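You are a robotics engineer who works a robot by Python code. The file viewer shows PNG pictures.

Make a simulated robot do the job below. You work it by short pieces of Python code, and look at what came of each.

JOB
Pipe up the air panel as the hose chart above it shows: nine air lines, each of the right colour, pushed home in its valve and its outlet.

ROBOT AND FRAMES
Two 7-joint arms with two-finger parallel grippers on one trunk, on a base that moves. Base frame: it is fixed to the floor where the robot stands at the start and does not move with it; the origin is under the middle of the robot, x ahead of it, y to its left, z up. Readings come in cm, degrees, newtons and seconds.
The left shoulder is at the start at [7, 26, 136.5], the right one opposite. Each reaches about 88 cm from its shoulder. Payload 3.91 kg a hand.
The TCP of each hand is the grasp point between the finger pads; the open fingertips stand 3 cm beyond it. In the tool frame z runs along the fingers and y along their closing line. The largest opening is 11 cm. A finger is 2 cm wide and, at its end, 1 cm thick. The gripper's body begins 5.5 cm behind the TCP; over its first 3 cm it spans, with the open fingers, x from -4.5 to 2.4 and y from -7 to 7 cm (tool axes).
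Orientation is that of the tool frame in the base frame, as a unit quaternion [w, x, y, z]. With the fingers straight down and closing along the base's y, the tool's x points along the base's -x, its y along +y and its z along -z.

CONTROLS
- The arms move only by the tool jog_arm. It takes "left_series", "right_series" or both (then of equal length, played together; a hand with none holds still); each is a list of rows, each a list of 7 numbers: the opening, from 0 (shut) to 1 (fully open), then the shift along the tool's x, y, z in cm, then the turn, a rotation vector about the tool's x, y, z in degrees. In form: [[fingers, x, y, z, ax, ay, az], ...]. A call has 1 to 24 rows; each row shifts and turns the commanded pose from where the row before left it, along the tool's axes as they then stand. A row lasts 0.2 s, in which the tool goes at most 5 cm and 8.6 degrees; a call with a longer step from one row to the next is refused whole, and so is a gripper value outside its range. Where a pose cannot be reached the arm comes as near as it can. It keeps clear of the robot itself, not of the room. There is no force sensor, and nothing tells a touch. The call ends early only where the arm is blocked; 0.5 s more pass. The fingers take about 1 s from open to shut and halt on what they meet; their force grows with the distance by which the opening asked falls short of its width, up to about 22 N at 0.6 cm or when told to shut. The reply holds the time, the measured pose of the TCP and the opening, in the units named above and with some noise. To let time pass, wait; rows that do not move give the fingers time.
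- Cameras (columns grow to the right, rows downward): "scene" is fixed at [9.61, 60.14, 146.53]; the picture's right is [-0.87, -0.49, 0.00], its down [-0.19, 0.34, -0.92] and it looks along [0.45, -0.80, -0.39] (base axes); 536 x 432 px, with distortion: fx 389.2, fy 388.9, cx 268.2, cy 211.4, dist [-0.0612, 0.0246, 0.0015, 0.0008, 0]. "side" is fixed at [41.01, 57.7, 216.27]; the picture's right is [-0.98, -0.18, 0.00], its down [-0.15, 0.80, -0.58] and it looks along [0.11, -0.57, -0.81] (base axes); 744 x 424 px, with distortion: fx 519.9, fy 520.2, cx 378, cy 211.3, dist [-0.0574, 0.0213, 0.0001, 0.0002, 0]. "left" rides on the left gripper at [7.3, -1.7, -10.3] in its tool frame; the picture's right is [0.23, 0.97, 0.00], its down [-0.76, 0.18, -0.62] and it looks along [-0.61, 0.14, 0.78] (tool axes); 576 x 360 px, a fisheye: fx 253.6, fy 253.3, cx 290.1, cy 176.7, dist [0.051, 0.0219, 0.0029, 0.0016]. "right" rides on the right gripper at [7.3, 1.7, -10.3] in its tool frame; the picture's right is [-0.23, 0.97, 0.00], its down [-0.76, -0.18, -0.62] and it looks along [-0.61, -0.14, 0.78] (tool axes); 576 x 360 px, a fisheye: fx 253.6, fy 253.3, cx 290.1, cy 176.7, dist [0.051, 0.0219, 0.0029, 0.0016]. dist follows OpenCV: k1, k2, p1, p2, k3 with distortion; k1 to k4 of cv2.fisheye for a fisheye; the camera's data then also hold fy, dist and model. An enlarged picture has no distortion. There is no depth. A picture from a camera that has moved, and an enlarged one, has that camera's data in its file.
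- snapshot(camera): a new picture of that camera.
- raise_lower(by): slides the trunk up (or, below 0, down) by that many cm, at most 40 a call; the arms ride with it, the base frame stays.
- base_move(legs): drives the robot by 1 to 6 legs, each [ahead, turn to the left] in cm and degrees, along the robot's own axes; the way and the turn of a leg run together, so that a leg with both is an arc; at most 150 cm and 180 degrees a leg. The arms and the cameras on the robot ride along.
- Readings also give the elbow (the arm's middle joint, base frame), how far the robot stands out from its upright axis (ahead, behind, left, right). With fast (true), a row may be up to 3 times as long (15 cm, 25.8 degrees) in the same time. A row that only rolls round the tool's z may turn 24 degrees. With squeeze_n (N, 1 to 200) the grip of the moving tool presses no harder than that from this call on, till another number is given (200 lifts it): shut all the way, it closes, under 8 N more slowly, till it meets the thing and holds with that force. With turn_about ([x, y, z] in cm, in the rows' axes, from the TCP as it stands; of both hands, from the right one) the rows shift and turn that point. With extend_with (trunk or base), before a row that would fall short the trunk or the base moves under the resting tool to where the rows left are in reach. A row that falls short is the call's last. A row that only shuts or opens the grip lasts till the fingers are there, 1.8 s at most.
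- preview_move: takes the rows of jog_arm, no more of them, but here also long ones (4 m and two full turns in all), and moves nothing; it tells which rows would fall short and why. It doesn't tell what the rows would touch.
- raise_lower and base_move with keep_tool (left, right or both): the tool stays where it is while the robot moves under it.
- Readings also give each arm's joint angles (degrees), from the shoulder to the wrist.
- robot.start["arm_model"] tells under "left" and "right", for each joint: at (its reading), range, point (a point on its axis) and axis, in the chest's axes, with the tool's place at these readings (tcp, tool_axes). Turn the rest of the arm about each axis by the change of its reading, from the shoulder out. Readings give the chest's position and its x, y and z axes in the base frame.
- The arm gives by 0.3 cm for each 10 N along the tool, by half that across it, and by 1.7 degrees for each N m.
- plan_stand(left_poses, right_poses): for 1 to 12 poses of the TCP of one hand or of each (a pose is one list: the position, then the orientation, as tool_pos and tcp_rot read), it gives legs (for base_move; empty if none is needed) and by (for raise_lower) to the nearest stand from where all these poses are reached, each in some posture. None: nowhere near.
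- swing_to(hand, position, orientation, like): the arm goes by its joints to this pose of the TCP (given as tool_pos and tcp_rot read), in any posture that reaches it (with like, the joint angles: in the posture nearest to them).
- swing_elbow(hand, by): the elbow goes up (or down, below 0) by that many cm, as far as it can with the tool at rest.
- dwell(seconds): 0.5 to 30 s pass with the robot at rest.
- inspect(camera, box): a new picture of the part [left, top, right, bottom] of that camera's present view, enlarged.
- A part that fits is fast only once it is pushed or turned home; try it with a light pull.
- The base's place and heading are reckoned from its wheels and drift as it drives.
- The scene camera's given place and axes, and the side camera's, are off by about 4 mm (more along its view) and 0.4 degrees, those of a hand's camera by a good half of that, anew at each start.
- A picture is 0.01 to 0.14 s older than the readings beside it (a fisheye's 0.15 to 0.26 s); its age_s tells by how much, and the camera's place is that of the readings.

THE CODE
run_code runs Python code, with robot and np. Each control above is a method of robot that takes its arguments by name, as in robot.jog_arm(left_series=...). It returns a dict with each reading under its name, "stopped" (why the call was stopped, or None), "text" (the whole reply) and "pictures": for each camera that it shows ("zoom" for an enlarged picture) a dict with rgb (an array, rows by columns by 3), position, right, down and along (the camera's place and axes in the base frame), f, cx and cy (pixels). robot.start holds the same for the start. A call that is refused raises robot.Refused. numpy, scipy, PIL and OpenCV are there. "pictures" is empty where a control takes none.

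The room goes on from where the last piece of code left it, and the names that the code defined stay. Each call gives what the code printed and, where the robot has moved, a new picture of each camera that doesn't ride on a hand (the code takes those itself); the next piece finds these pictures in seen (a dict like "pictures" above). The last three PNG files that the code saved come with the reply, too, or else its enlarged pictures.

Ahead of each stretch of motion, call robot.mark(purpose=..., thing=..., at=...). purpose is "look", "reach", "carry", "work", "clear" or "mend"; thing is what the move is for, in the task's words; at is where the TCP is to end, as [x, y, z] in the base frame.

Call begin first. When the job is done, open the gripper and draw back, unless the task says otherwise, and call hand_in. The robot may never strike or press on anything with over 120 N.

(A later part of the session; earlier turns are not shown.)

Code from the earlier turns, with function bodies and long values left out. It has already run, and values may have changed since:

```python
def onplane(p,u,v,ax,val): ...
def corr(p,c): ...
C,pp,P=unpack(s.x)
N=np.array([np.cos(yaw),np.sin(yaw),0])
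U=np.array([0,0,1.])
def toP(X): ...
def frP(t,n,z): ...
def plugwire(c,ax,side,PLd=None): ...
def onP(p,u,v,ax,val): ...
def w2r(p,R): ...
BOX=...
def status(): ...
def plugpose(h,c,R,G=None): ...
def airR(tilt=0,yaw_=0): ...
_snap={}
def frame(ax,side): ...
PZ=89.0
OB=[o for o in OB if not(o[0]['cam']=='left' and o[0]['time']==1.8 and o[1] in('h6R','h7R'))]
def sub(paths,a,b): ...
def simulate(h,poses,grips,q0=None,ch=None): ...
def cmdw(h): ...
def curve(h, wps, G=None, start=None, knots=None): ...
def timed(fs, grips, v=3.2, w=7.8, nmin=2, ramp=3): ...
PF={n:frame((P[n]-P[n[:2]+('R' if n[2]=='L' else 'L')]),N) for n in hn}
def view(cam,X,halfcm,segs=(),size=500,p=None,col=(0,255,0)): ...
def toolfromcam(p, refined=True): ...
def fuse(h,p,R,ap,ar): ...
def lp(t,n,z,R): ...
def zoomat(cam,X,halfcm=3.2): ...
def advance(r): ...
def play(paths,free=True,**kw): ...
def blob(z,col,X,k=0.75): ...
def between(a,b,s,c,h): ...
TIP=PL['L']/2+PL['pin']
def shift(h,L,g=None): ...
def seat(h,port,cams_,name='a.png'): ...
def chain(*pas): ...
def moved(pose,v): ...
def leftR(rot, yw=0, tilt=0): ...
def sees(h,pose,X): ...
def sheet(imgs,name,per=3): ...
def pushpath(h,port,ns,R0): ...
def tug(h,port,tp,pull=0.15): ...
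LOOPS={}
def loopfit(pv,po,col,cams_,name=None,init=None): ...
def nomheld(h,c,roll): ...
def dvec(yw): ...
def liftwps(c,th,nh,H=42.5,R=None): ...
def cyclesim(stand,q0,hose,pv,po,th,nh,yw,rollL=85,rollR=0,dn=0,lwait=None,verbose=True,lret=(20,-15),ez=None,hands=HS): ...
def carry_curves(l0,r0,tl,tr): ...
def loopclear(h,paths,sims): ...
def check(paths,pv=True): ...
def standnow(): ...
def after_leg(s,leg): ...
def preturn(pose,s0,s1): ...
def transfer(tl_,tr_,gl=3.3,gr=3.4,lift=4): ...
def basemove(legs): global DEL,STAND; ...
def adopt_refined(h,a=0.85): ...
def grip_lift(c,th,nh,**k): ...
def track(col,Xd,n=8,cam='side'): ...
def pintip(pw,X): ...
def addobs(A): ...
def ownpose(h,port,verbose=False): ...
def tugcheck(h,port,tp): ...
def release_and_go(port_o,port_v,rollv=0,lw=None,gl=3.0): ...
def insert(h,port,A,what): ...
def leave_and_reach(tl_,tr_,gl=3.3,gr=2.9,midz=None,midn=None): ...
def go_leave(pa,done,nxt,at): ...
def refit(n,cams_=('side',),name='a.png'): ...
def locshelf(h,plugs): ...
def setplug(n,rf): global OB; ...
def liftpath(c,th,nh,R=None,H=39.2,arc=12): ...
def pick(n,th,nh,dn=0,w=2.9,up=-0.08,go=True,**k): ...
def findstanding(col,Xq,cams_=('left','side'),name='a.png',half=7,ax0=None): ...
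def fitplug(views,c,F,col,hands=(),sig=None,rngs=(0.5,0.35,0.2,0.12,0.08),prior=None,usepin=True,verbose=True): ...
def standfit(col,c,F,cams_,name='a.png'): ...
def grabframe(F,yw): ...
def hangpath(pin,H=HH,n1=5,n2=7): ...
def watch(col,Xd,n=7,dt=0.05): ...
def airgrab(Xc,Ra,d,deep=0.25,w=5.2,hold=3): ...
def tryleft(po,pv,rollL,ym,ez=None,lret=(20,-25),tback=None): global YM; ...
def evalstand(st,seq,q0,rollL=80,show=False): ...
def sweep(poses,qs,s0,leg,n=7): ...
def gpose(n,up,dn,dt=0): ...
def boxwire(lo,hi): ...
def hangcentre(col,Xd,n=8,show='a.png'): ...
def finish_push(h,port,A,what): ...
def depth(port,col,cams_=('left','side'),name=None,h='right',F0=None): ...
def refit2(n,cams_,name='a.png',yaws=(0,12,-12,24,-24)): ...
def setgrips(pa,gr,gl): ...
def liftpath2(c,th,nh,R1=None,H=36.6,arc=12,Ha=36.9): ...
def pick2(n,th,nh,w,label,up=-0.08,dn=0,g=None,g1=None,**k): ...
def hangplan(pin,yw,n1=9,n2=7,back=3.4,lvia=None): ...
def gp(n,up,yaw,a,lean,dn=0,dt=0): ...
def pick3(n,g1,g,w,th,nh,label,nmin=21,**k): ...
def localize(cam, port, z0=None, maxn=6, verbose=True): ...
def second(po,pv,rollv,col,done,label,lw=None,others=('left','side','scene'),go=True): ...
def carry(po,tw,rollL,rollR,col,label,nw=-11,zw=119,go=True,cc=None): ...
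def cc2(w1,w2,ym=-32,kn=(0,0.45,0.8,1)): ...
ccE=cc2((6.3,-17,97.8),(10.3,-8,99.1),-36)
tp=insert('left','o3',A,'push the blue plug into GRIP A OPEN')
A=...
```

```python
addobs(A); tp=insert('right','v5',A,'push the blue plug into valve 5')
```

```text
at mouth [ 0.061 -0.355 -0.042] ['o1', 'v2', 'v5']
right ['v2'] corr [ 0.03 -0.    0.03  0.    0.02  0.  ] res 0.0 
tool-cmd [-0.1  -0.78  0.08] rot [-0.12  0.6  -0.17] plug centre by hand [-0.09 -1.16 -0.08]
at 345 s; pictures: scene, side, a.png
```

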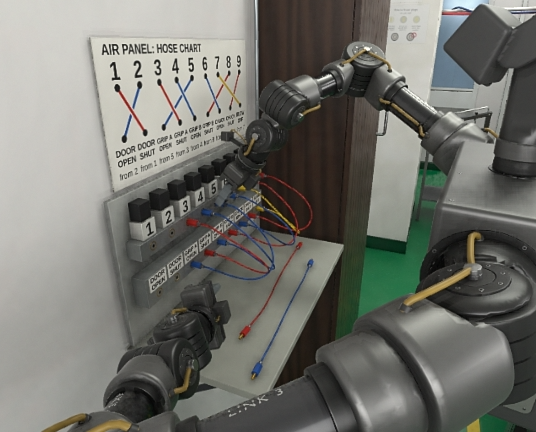

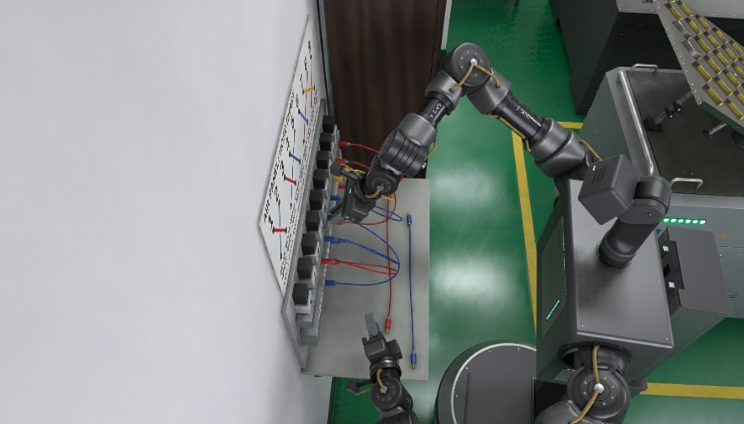

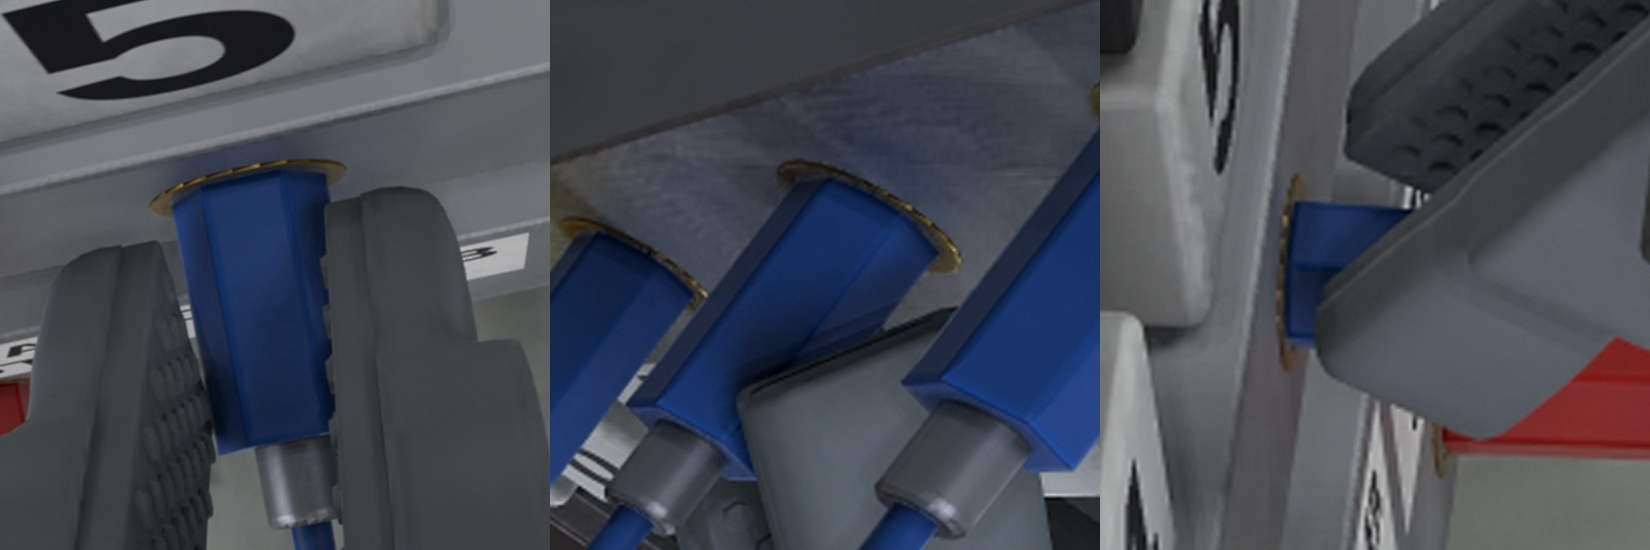

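```python
print(tugcheck('right','v5',tp))
def init_from(C_): return C_[[13,24,35,46]].ravel()
shift=P['v5']-P['v8']
loopfit('v5','o3','b',['left','side','scene'],name='b.png',init=init_from(LOOPS['v8o6']+shift-1.0*N))
loopfit('v3','o4','r',['left','side','scene'],name='c.png',init=init_from(LOOPS['v3o4']))
ims=[]
for n in('h4L','h7L'):
    rf=refit2(n,('side','scene','left'),None,yaws=(0,)); setplug(n,rf); ims+=rf[3]
sheet(ims,'a.png',3)
```

```text
pull 0.09 cm; plug at -1.16 -> -1.18
True
v5o3 [[24.8, -3.2, 110.1], [24.6, -6.8, 109.1], [23.8, -10.9, 106.6], [22.3, -14.8, 103.5], [20.1, -17.6, 100.8], [17.5, -18.2, 99.0], [15.3, -16.8, 98.0], [13.9, -14.0, 97.5], [13.2, -10.2, 97.7], [12.6, -6.2, 98.6]]
v3o4 [[12.4, -3.2, 110.1], [12.0, -7.3, 109.3], [12.0, -12.0, 107.2], [13.2, -16.0, 104.2], [15.4, -17.9, 100.9], [17.8, -17.1, 98.0], [19.5, -14.7, 96.3], [19.9, -12.2, 96.2], [19.4, -9.3, 97.2], [18.8, -6.0, 98.5]]
h4L moved [-0.04 -0.02  0.  ] now [  6.79 -16.26  88.74] yaw 4.1 score 235
h7L moved [-0.05 -0.07  0.  ] now [ -2.24 -23.17  88.74] yaw -2.6 score 258
at 346 s; pictures: scene, side, b.png, c.png, a.png
```

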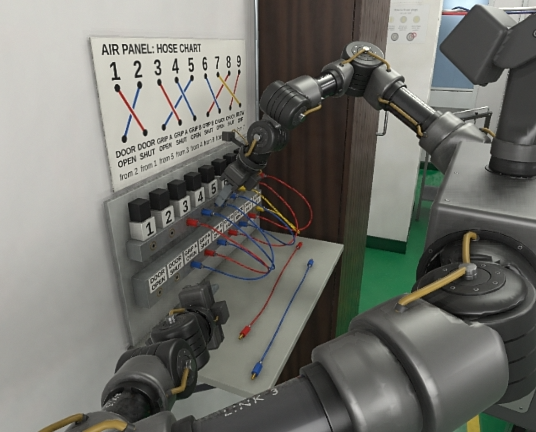

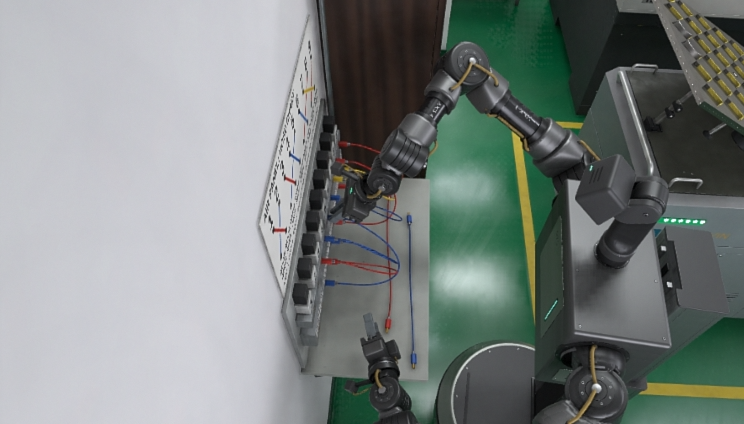

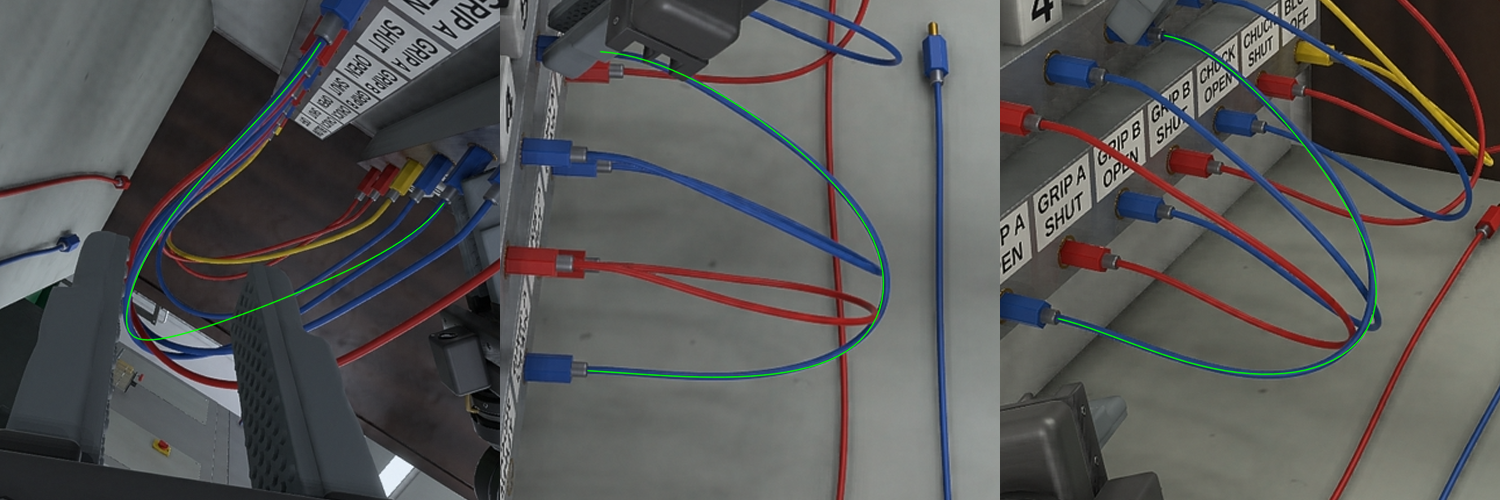

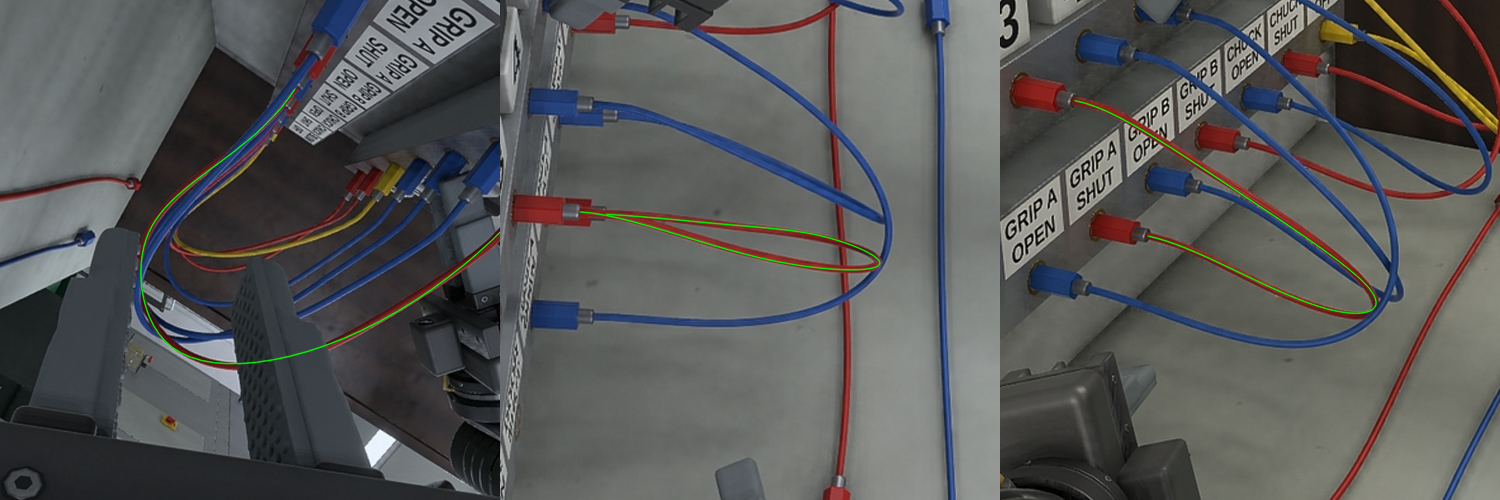

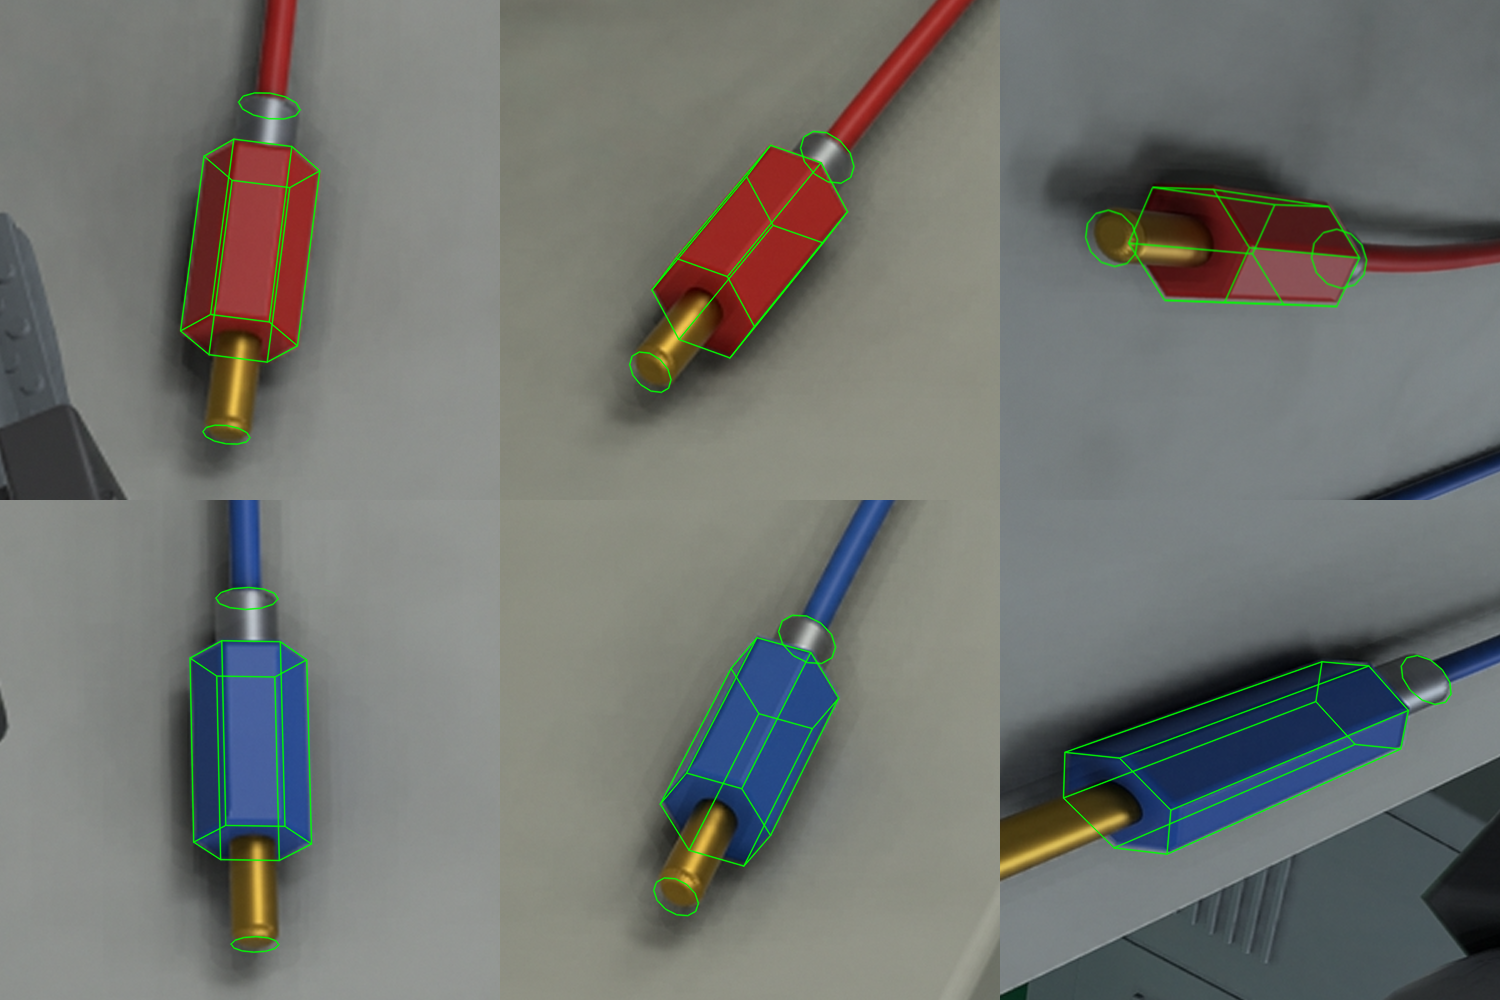

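```python
adopt_ok=localize('left','v2'); q_=corr(adopt_ok['z'],adopt_ok['x']); q_['cam']='left'; fuse('left',*toolfromcam(q_,False),0.8,0.6)
SZ=BOX['shelf'][1][2]
def lpinch(c,yw,up=0,back=0):
    R=airR(0,yw); d=dvec(yw); C=np.r_[c[:2],SZ+0.18+up]-(0.45+back)*d; return C-R@np.array([1,-0.03,3.]),R
gL=lpinch(P['h4L'],-4); gL1=lpinch(P['h4L'],-4,2.2,0.6); tgt=frP(-2.5,-15.6,PZ); sL=lpinch(tgt,-13,0.03)
r0=cmdw('right'); r1=moved(r0,3.0*U-1.5*N); GY=(14,39,1.5)
P['tmp']=tgt; hov=gp('tmp',5,*GY,dn=-0.6,dt=-1.0); rw=between(r1,hov,0.55,frP(11,-13,115),'right')
fl=curve('left',[between(cmdw('left'),gL1,0.7,frP(3.5,-15,95.5),'left'),gL1,gL],knots=[0,0.5,0.8,1]); fr=curve('right',[r1,rw])
mv=timed({'left':fl,'right':fr},{'left':3.5/11,'right':2.8/11},v=2.2,w=8)
pa=chain({'right':([r0,r0],[2.0/11,2.8/11])},mv,{'left':([gL,gL],[1.7/11,0])}); check(pa)
ps=timed({'left':curve('left',[lpinch((P['h4L']+tgt)/2,-8,0.2),sL],start=gL)},{'left':0},v=2.0,nmin=6)
po_={'left':([sL,sL],[2.0/11,3.0/11])}
lw=lp(-15,-15,96,airR(-20,-10))
f0=curve('left',[lpinch(tgt,-13,2.5,2.0),lw],start=sL); fr2=curve('right',[between(rw,hov,0.8,frP(-2.5,-16,104),'right'),hov],start=rw)
mv2=timed({'left':lambda s:f0(min(1,s/0.6)),'right':fr2},{'left':3.0/11,'right':2.8/11},v=3.2)
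g1=gp('tmp',1.8,*GY,dt=-0.2); g=gp('tmp',-0.03,*GY)
check(chain(pa,ps,po_,mv2,timed({'right':curve('right',[g1,g],start=hov,knots=[0,0.55,1])},{'right':2.8/11},v=1.5,nmin=5)),pv=False)
```

```text
left ['v2', 'v1'] corr [-0.03  0.02  0.06 -0.03 -0.01  0.01] res 0.2 
rows 20
left err 0.00 margin 20 q_end [  85.   33. -107.  111.  -32.   -1.   75.] el [ 41.  44. 118.] {'Hshelf': (0.18, 17)}
right err 0.00 margin 23 q_end [ 128.   20. -106.  120.  -48.   -2.  -33.] el [ 38. -37. 144.] {'Hlowrail': (5.91, 1), 'Huprail': (0.46, 1), 'Hvalves': (1.23, 2), 'Hwall': (3.96, 1)}
arm-arm 13.5 at 18
  loops right {'v6o7': (3.5, 1, 2), 'v4o5': (3.6, 2, 3), 'v5o3': (1.1, 0, 3)}
preview: every row is in reach
rows 50
left err 0.00 margin 20 q_end [  87.   66. -108.  104.  -28.   43.   49.] el [ 26.  59. 120.] {'Hshelf': (0.18, 17)}
right err 0.00 margin 23 q_end [  94.    4. -119.  102.  -23.  -11.  -81.] el [ 46. -26. 123.] {'Hshelf': (0.04, 49), 'Hlowrail': (5.91, 1), 'Huprail': (0.46, 1), 'Hvalves': (1.23, 2), 'Hwall': (3.96, 1)}
arm-arm 9.4 at 40
  loops right {'v6o7': (3.5, 1, 2), 'v4o5': (1.9, 49, 4), 'v5o3': (1.1, 0, 3), 'v3o4': (-1.3, 49, 4)}
at 346 s; pictures: scene, side, 1791_zoom.png, 1792_zoom.png
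```

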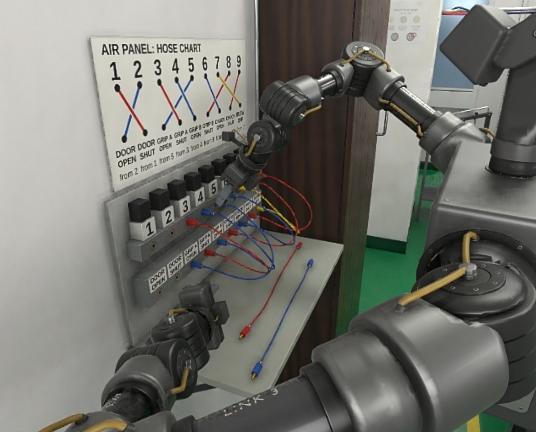

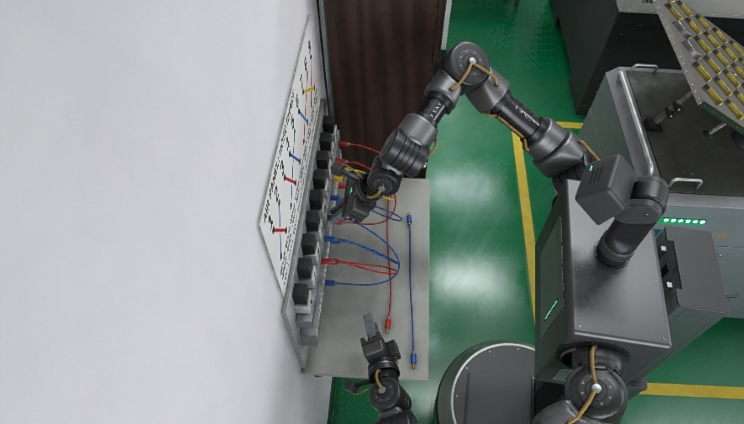

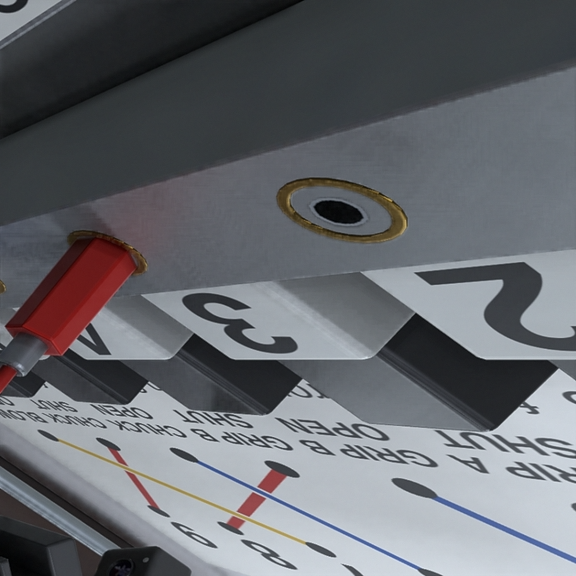

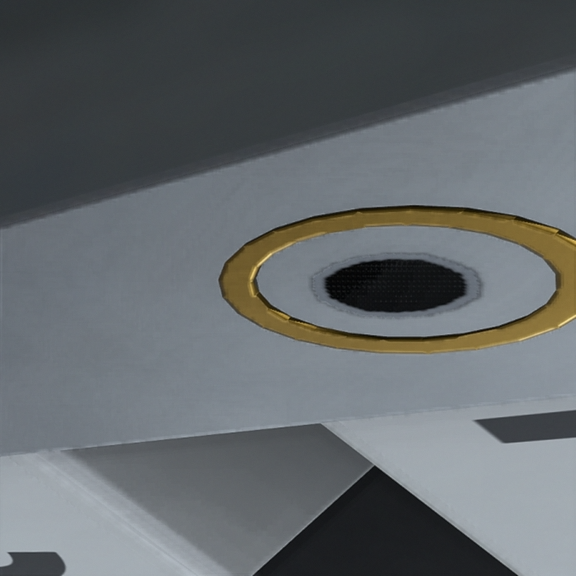

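```python
for tt,nn in[(-3.3,-16.2),(-3.3,-17)]:
  P['tmp']=frP(tt,nn,PZ)
  for yaw,a,lean in[(18,39,1.5),(22,38,2),(24,38,2),(26,39,1)]:
    ps_=[gp('tmp',u,yaw,a,lean,dn=-0.12*u,dt=-0.2*u) for u in(12,8,5,2,0)]; pq={'right':(ps_,[2.8/11]*5)}; s=simulate('right',*pq['right'],q0=[94,4,-117,105,-28,-15,-75])
    print(tt,nn,yaw,a,lean,'m',round(min(o['m'] for o in s)),end=' '); loopclear('right',pq,s)
```

```text
-3.3 -16.2 18 39 1.5 m 24   loops right {'v3o4': (0.5, 4, 4), 'v4o5': (3.5, 4, 4)}
-3.3 -16.2 22 38 2 m 23   loops right {'v3o4': (1.6, 4, 4)}
-3.3 -16.2 24 38 2 m 22   loops right {'v3o4': (2.0, 4, 4)}
-3.3 -16.2 26 39 1 m 23   loops right {'v3o4': (2.1, 4, 4)}
-3.3 -17 18 39 1.5 m 24   loops right {'v3o4': (1.0, 4, 4), 'v4o5': (3.9, 4, 4)}
-3.3 -17 22 38 2 m 23   loops right {'v3o4': (2.2, 4, 4)}
-3.3 -17 24 38 2 m 22   loops right {'v3o4': (2.6, 4, 4)}
-3.3 -17 26 39 1 m 22   loops right {'v3o4': (2.7, 4, 4)}
at 346 s; pictures: none, as the robot has not moved
```

```python
tgt=frP(-3.3,-16.2,PZ); P['tmp']=tgt; GY=(23,38,2); sL=lpinch(tgt,-16,0.03)
hov=gp('tmp',5,*GY,dn=-0.6,dt=-1.0); rw=between(r1,hov,0.55,frP(10,-13,115),'right'); fr=curve('right',[r1,rw])
mv=timed({'left':fl,'right':fr},{'left':3.5/11,'right':2.9/11},v=2.2,w=8)
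pa=chain({'right':([r0,r0],[2.0/11,2.9/11])},mv)
if check(pa):
    robot.mark(purpose='clear',thing='blue air line, valve 5 to GRIP A OPEN',at=[float(x) for x in w2r(*rw)[0]]); play(sub(pa,0,2),free=False)
    robot.mark(purpose='reach',thing='plug of the last red air line',at=[float(x) for x in w2r(*gL)[0]])
    play(chain(sub(pa,2,99),{'left':([gL,gL],[1.7/11,0])}),free=False); status()
    sheet([view(c,P['h4L'],4,plugwire(P['h4L'],PF['h4L'][:,0],PF['h4L'][:,1])) for c in('left','side','right')],'a.png',3)
```

```text
rows 18
left err 0.00 margin 20 q_end [  85.   33. -107.  111.  -32.   -1.   75.] el [ 41.  44. 118.] {'Hshelf': (0.18, 17)}
right err 0.00 margin 23 q_end [ 129.   16. -106.  119.  -50.   -3.  -25.] el [ 38. -34. 145.] {'Hlowrail': (5.91, 1), 'Huprail': (0.46, 1), 'Hvalves': (1.24, 2), 'Hwall': (3.96, 1)}
arm-arm 12.6 at 17
  loops right {'v6o7': (3.5, 2, 2), 'v4o5': (3.5, 1, 3), 'v5o3': (1.1, 0, 3)}
preview: every row is in reach
left tcpP [  5.095 -16.201  91.06 ] w 1.38 off [ 0.012 -0.091 -0.143] [-0.02  0.04 -0.49] q [  84.   33. -107.  111.  -32.   -1.   74.] el [ 40.  44. 118.]
right tcpP [ 10.9   -14.332 117.47 ] w 2.93 off [-0.102 -0.097 -0.061] [ 0.2   0.2  -0.32] q [ 129.   16. -106.  119.  -51.   -4.  -25.] el [ 38. -34. 145.]
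t 351.2 chest [1.03, -0.79, 122.52] [0.85, -0.83, 0.9]
at 351 s; pictures: scene, side, a.png
```

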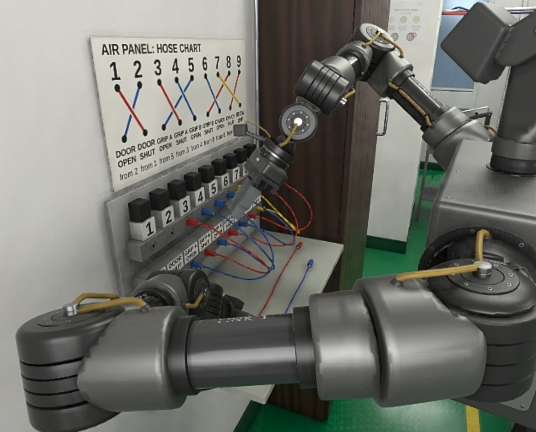

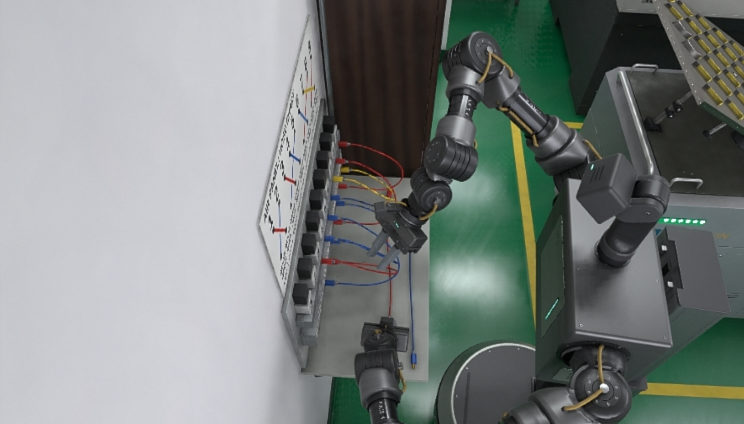

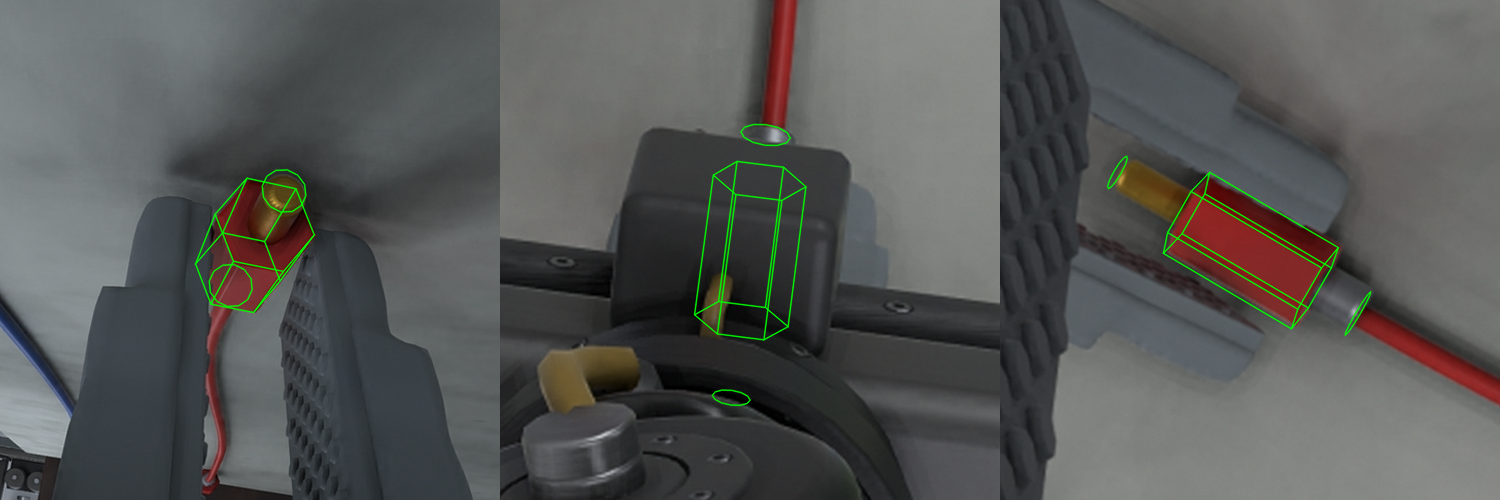

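```python
ps=timed({'left':curve('left',[lpinch((P['h4L']+tgt)/2,-9,0.3),sL])},{'left':0},v=1.9,nmin=7)
po_={'left':([sL,sL],[2.0/11,3.0/11])}
lw=lp(-16,-15,96,airR(-20,-10))
f0=curve('left',[lpinch(tgt,-16,2.5,2.0),lw],start=sL); fr2=curve('right',[between(rw,hov,0.8,frP(-3.5,-16.6,104),'right'),hov])
mv2=timed({'left':lambda s:f0(min(1,s/0.6)),'right':fr2},{'left':3.0/11,'right':2.9/11},v=3.2)
if check(chain(ps,po_,mv2)):
    robot.mark(purpose='carry',thing='plug of the last red air line, out from under the loops',at=[float(x) for x in w2r(*sL)[0]]); play(chain(ps,po_),free=False)
    robot.mark(purpose='reach',thing='red air line for valve 1',at=[float(x) for x in w2r(*gp('tmp',0,*GY))[0]]); play(mv2); advance(robot.dwell(seconds=0.5)); status()
    OB=[o for o in OB if o[1] not in('h4L','h4R')]; P['h4L']=tgt.copy(); PF['h4L']=frame(-dvec(-14),N)
    rf=refit2('h4L',('scene','right','left','side'),yaws=(0,8,-8)); setplug('h4L',rf); _snap.clear(); locshelf('right',['h4L','h7L'])
```

```text
rows 24
left err 0.00 margin 33 q_end [  87.   66. -109.  103.  -28.   44.   48.] el [ 25.  59. 121.] {'Hshelf': (0.21, 8)}
right err 0.00 margin 23 q_end [ 101.   -0. -116.  108.  -30.  -19.  -62.] el [ 46. -23. 128.] {'Hshelf': (5.05, 23)}
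arm-arm 9.3 at 21
preview: every row is in reach
left tcpP [-18.23  -14.311  97.18 ] w 2.98 off [-0.148  0.2   -0.138] [ 0.01  0.07 -0.22] q [  88.   66. -110.  102.  -28.   45.   48.] el [ 25.  59. 121.]
right tcpP [ -3.025 -17.49   96.41 ] w 2.93 off [-0.194 -0.028  0.126] [-0.09  0.1  -0.01] q [ 102.   -1. -116.  108.  -31.  -18.  -62.] el [ 46. -23. 128.]
t 357.4 chest [1.0, -0.72, 122.28] [0.85, -0.83, 0.9]
h4L moved [ 0.11 -0.09  0.  ] now [ -3.19 -16.29  88.74] yaw 11.9 score 282
right ['h4L'] res 0.1 tool-cmd [-0.06  0.01 -0.02] sd [0.04  0.04  0.119]
at 357 s; pictures: scene, side, a.png
```

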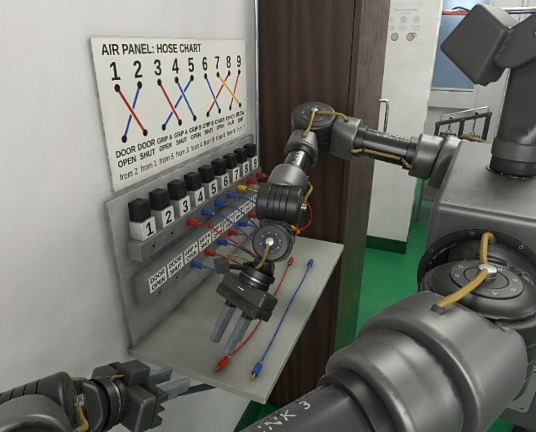

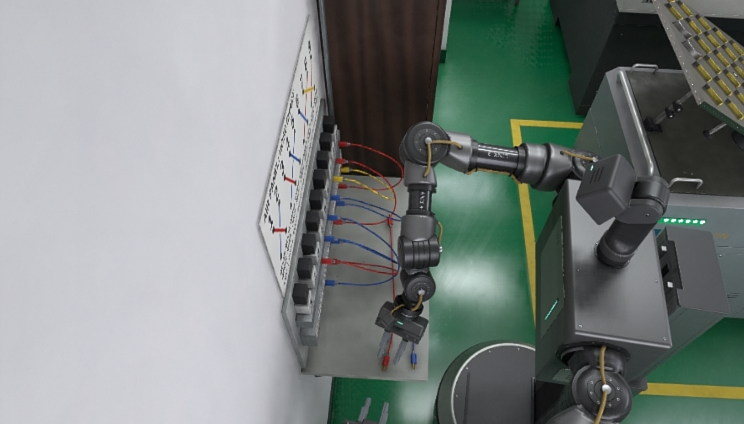

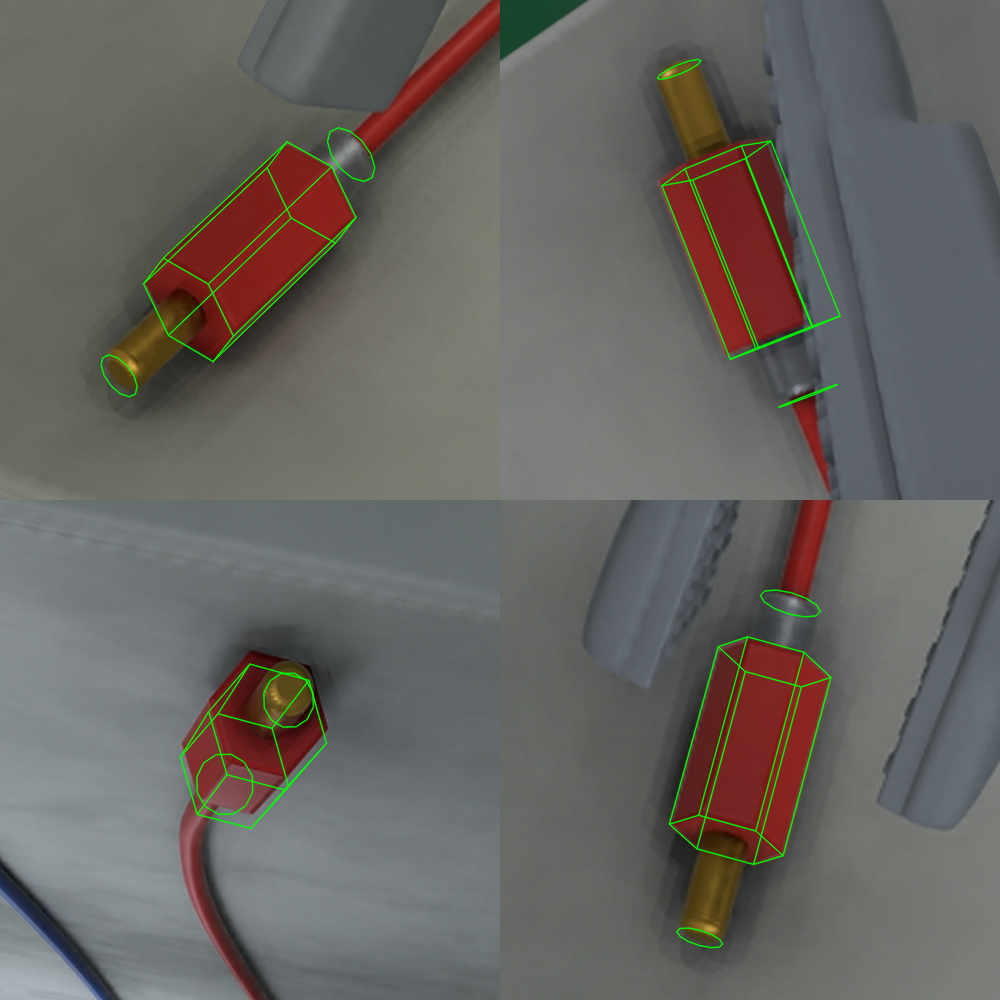

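```python
g1=gp('h4L',1.8,*GY,dt=-0.2); g=gp('h4L',-0.02,*GY); th,nh=-0.5,-15.4
pick3('h4L',g1,g,2.9,th,nh,'red air line for valve 1',arc=8,nmin=25,Ha=36.4,H=36.3)
Xq=frP(th+6,nh,PZ+1.5); sheet([view(c,Xq,10,[]) for c in('left','side','scene')],'a.png',3)
```

```text
rows 9
left err 0.00 margin 37 q_end [  88.   66. -110.  103.  -28.   44.   48.] el [ 25.  59. 121.] {}
right err 0.00 margin 23 q_end [  95.    1. -120.  105.  -26.  -21.  -69.] el [ 46. -24. 124.] {'Hshelf': (0.03, 6)}
arm-arm 9.8 at 0
  loops right {'v3o4': (1.8, 6, 4)}
preview: every row is in reach
width 1.4
rows 25
left err 0.00 margin 37 q_end [  88.   66. -110.  103.  -28.   44.   48.] el [ 25.  59. 121.] {}
right err 0.00 margin 23 q_end [ 129.   11. -102.   92.  -34.   39.  -74.] el [ 38. -31. 145.] {'Hshelf': (0.48, 0)}
arm-arm 9.9 at 4
  loops right {'v3o4': (2.0, 0, 4)}
preview: every row is in reach
left tcpP [-18.21  -14.314  97.19 ] w 2.98 off [-0.109  0.168 -0.109] [ 0.01  0.05 -0.17] q [  88.   66. -110.  103.  -28.   45.   48.] el [ 25.  59. 121.]
right tcpP [  1.393 -15.257 127.66 ] w 1.4 off [0.139 0.03  0.114] [ 0.37 -0.03 -0.13] q [ 128.   12. -101.   92.  -35.   38.  -75.] el [ 38. -31. 145.]
t 365.7 chest [0.99, -0.73, 122.27] [0.85, -0.83, 0.9]
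at 367 s; pictures: scene, side, a.png
```

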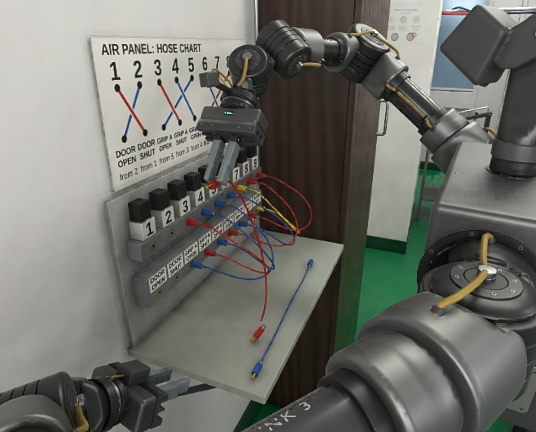

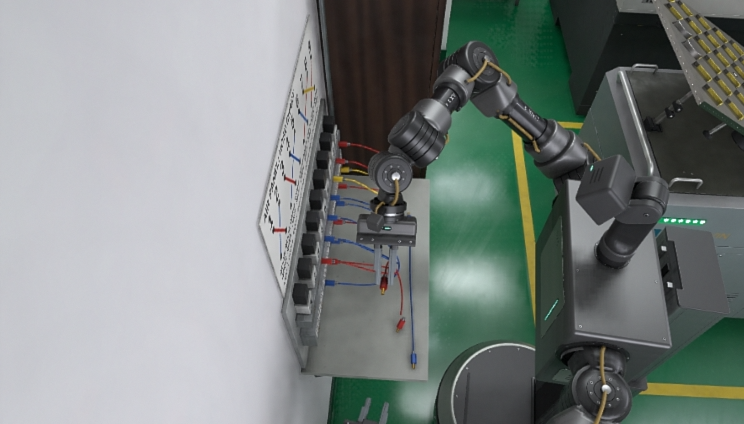

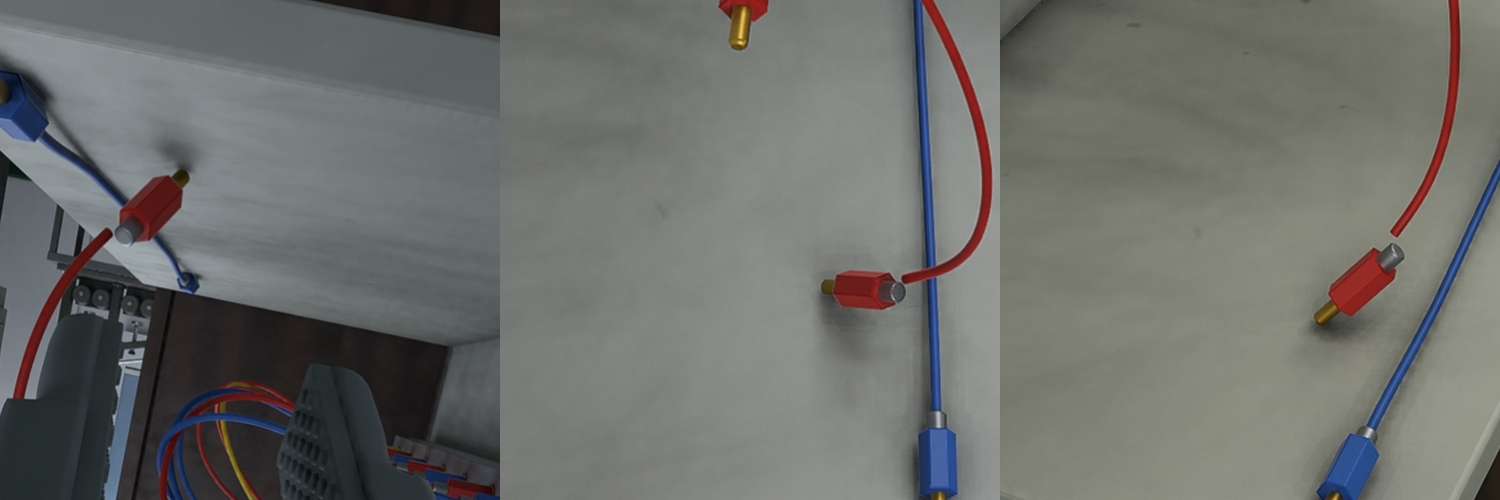

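```python
_snap.clear(); z=zoomat('side',frP(5.5,-18,PZ+1.2),7); b=blob(z,'r',frP(5.5,-19,PZ+1.2),0.8); Xq=onplane(*b,2,PZ+1.3); print(toP(Xq))
c,F=findstanding('r',Xq,('left','side','scene'),half=3.5); pin=c+TIP*F[:,0]; print(toP(pin))
```

```text
[  6.653 -18.101  90.037]
blob [  6.81 -18.04  89.82] [0.08 0.1  0.1 ]
standing [  6.98 -18.09  89.62] axis [-0.65  -0.436 -0.623] corner dir [-0.23  0.89 -0.39] score 244 tip z 88.06 [[-0.0, -0.0], [-0.05, 0.02], [-0.08, -0.12]]
[  5.355 -19.181  88.064]
at 368 s; pictures: a.png
```

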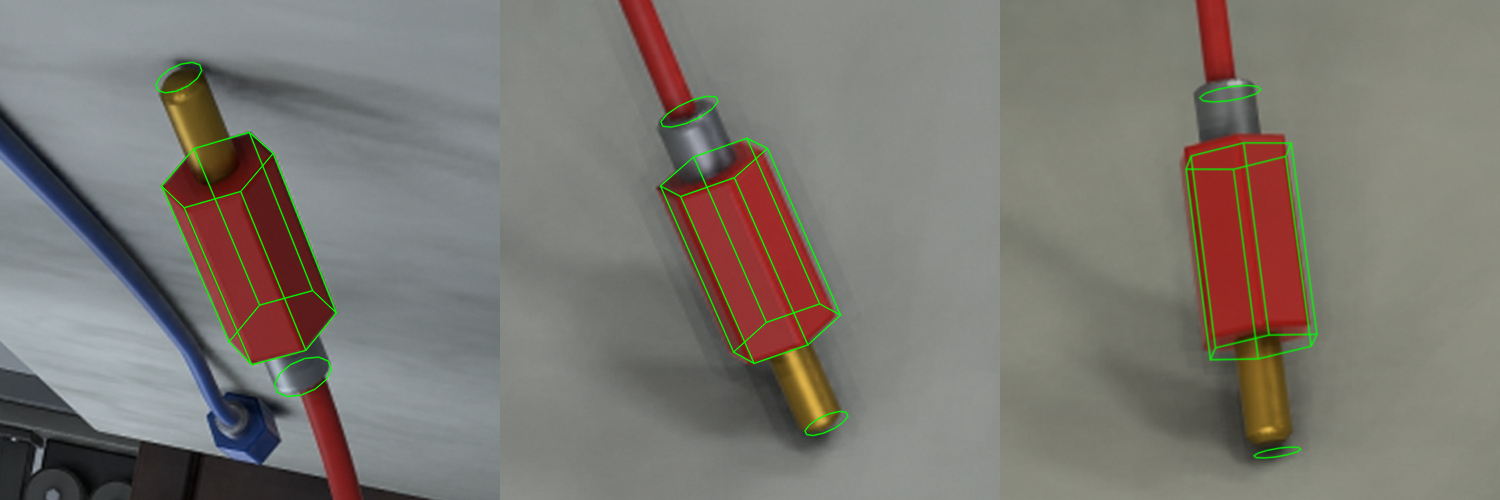

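```python
pin=frP(5.3,-19.15,88.3); pa,Xd,d,Ra=hangplan(pin,-15)
if check(pa):
    robot.mark(purpose='reach',thing='second plug of the red air line',at=[float(x) for x in w2r(*plugpose('left',Xd,Ra))[0]]); play(pa); status()
    out,ps_=watch('r',Xd,n=12); print(toP(Xd)); sheet([view(None,Xd,6,plugwire(Xd,-U,N),p=p) for p in ps_[::2]],'a.png',3)
```

```text
rows 16
left err 0.00 margin 30 q_end [  90.   39. -109.  114.  -34.   10.   66.] el [ 39.  47. 121.] {'Hshelf': (2.51, 15)}
right err 0.00 margin 34 q_end [133.  12. -96.  93. -37.  41. -70.] el [ 36. -31. 148.] {}
arm-arm 17.2 at 15
preview: every row is in reach
left tcpP [  0.783 -17.983  93.65 ] w 5.19 off [ 0.118 -0.098  0.08 ] [-0.13  0.01 -0.15] q [  89.   39. -108.  114.  -35.   10.   66.] el [ 38.  47. 121.]
right tcpP [  0.771 -18.969 132.8  ] w 1.4 off [0.116 0.054 0.077] [ 0.17  0.12 -0.03] q [134.  12. -97.  94. -35.  42. -69.] el [ 36. -31. 148.]
t 371.2 chest [1.0, -0.73, 122.22] [0.85, -0.83, 0.9]
pin t [  7.6   7.9  10.7  10.6   5.2   5.    5.6   6.7 468.3  -4.8   4.4   4. ] n [-29.7 -20.5 -11.9  -7.9 -13.1 -15.  -18.1 -22.5  -9.1 -22.9 -20.8 -16.5]
[  5.3   -19.15   91.537]
at 373 s; pictures: scene, side, a.png
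```

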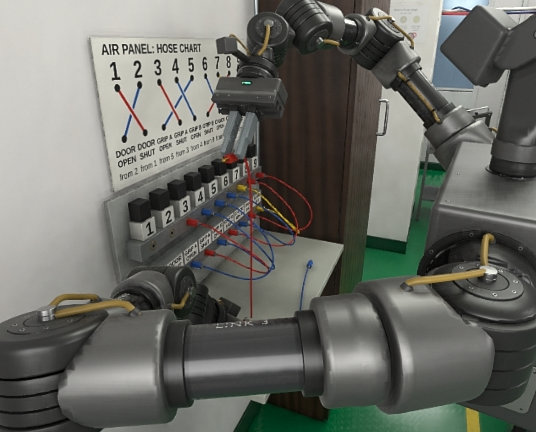

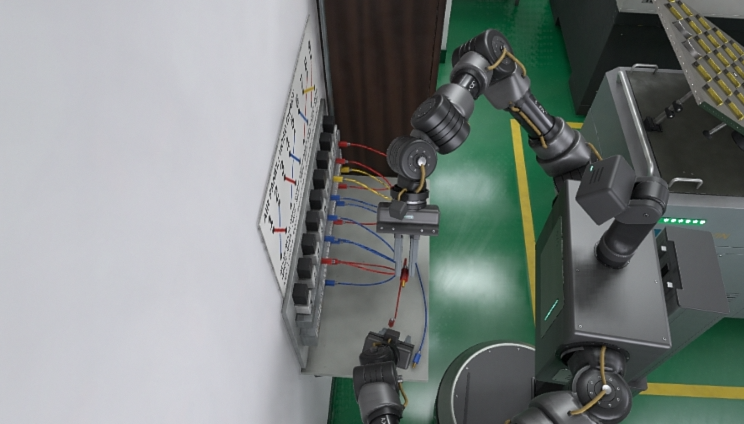

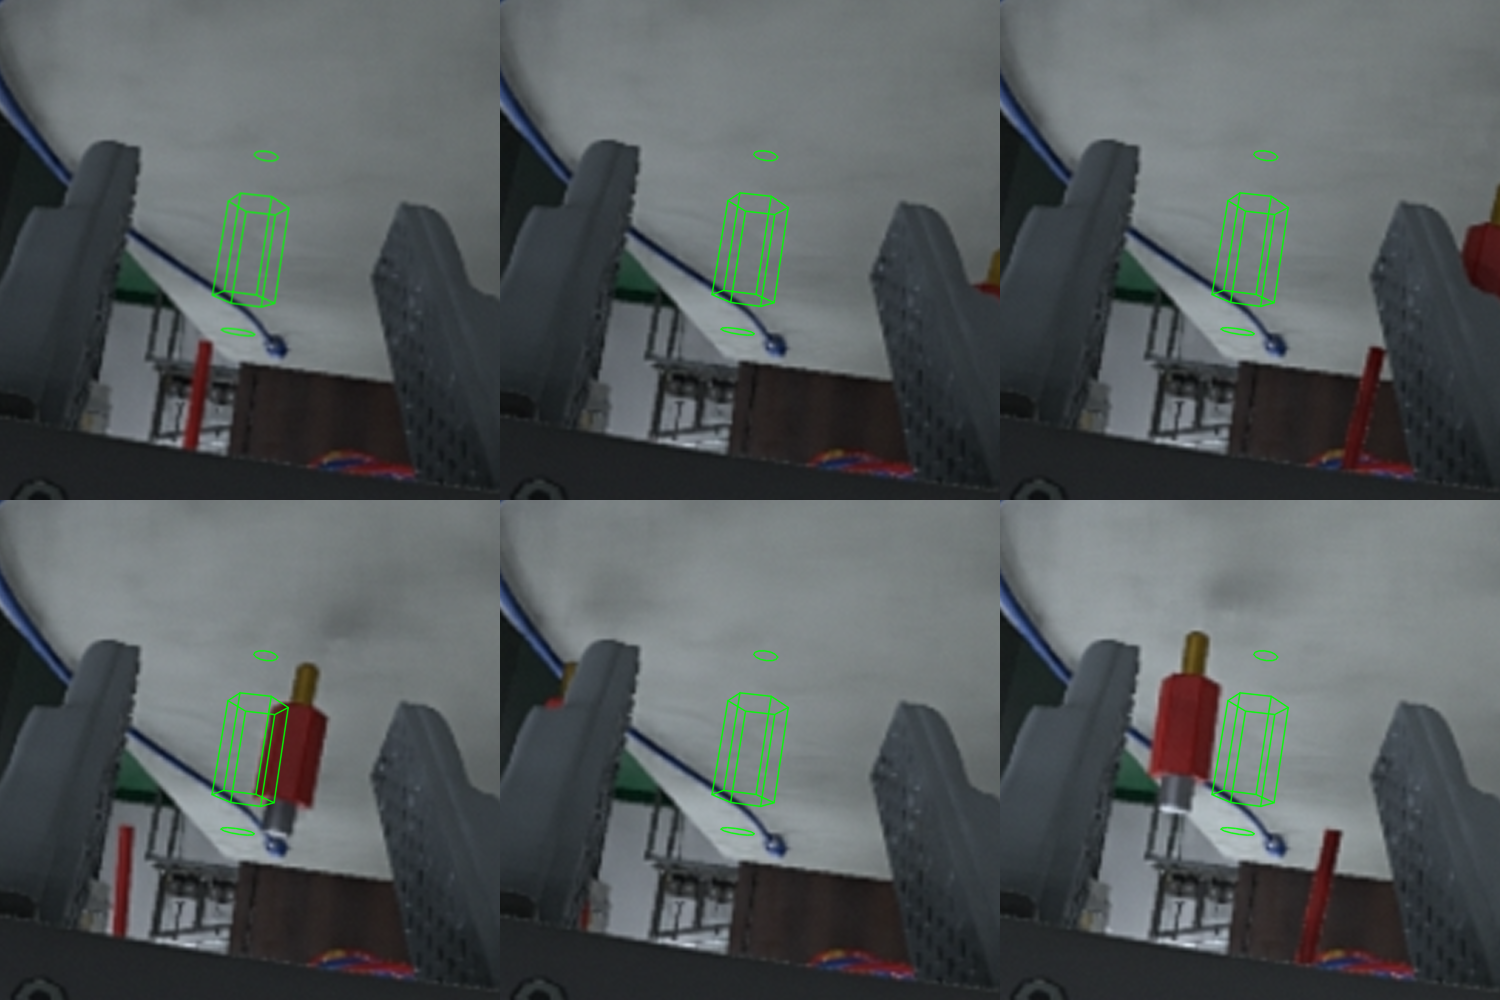

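```python
def watch2(col,Xd,n=10,cam='side'):
    out=[]
    for i in range(n):
        _snap.clear(); z=zoomat(cam,Xd,12); b=blob(z,col,Xd,0.8)
        if b: out.append(onP(*b,2,Xd[2]))
    out=np.array(out); print('t',out[:,0].round(1),'n',out[:,1].round(1)); return out,z
out,z=watch2('r',Xd); sheet([view(None,Xd,12,[],p=z),view('side',frP(8,-24,PZ),12,[])],'a.png',2)
```

```text
t [ 6.3  4.3 19.   5.9  6.   4.   4.4  6.2  6.   4. ] n [-21.2 -21.7 -20.  -17.6 -21.6 -21.1 -18.1 -18.2 -21.3 -21.1]
at 379 s; pictures: a.png
```

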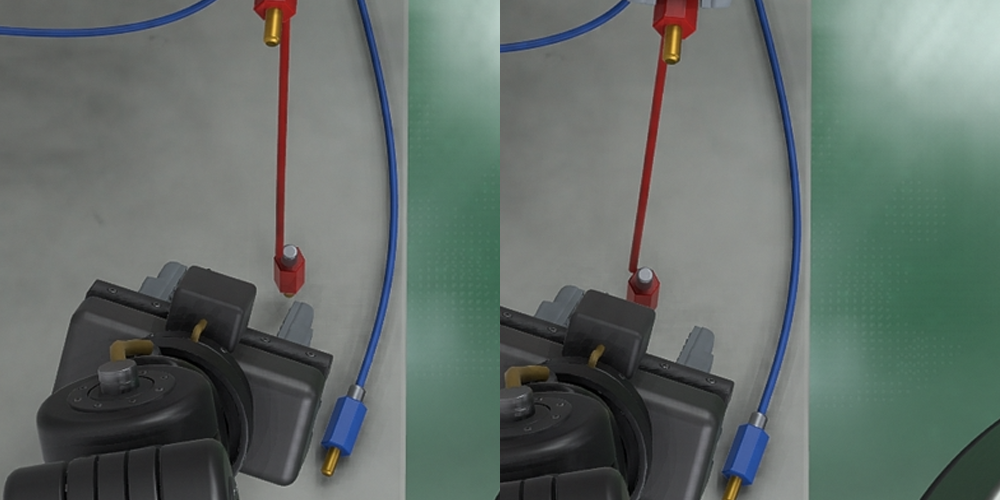

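```python
advance(robot.dwell(seconds=3)); out,ps_=watch('r',Xd,n=9)
```

```text
pin t [5. 5. 5. 5. 5. 5. 5. 5. 5.] n [-19.7 -19.7 -19.7 -19.7 -19.7 -19.7 -19.7 -19.7 -19.7]
at 385 s; pictures: scene, side
```

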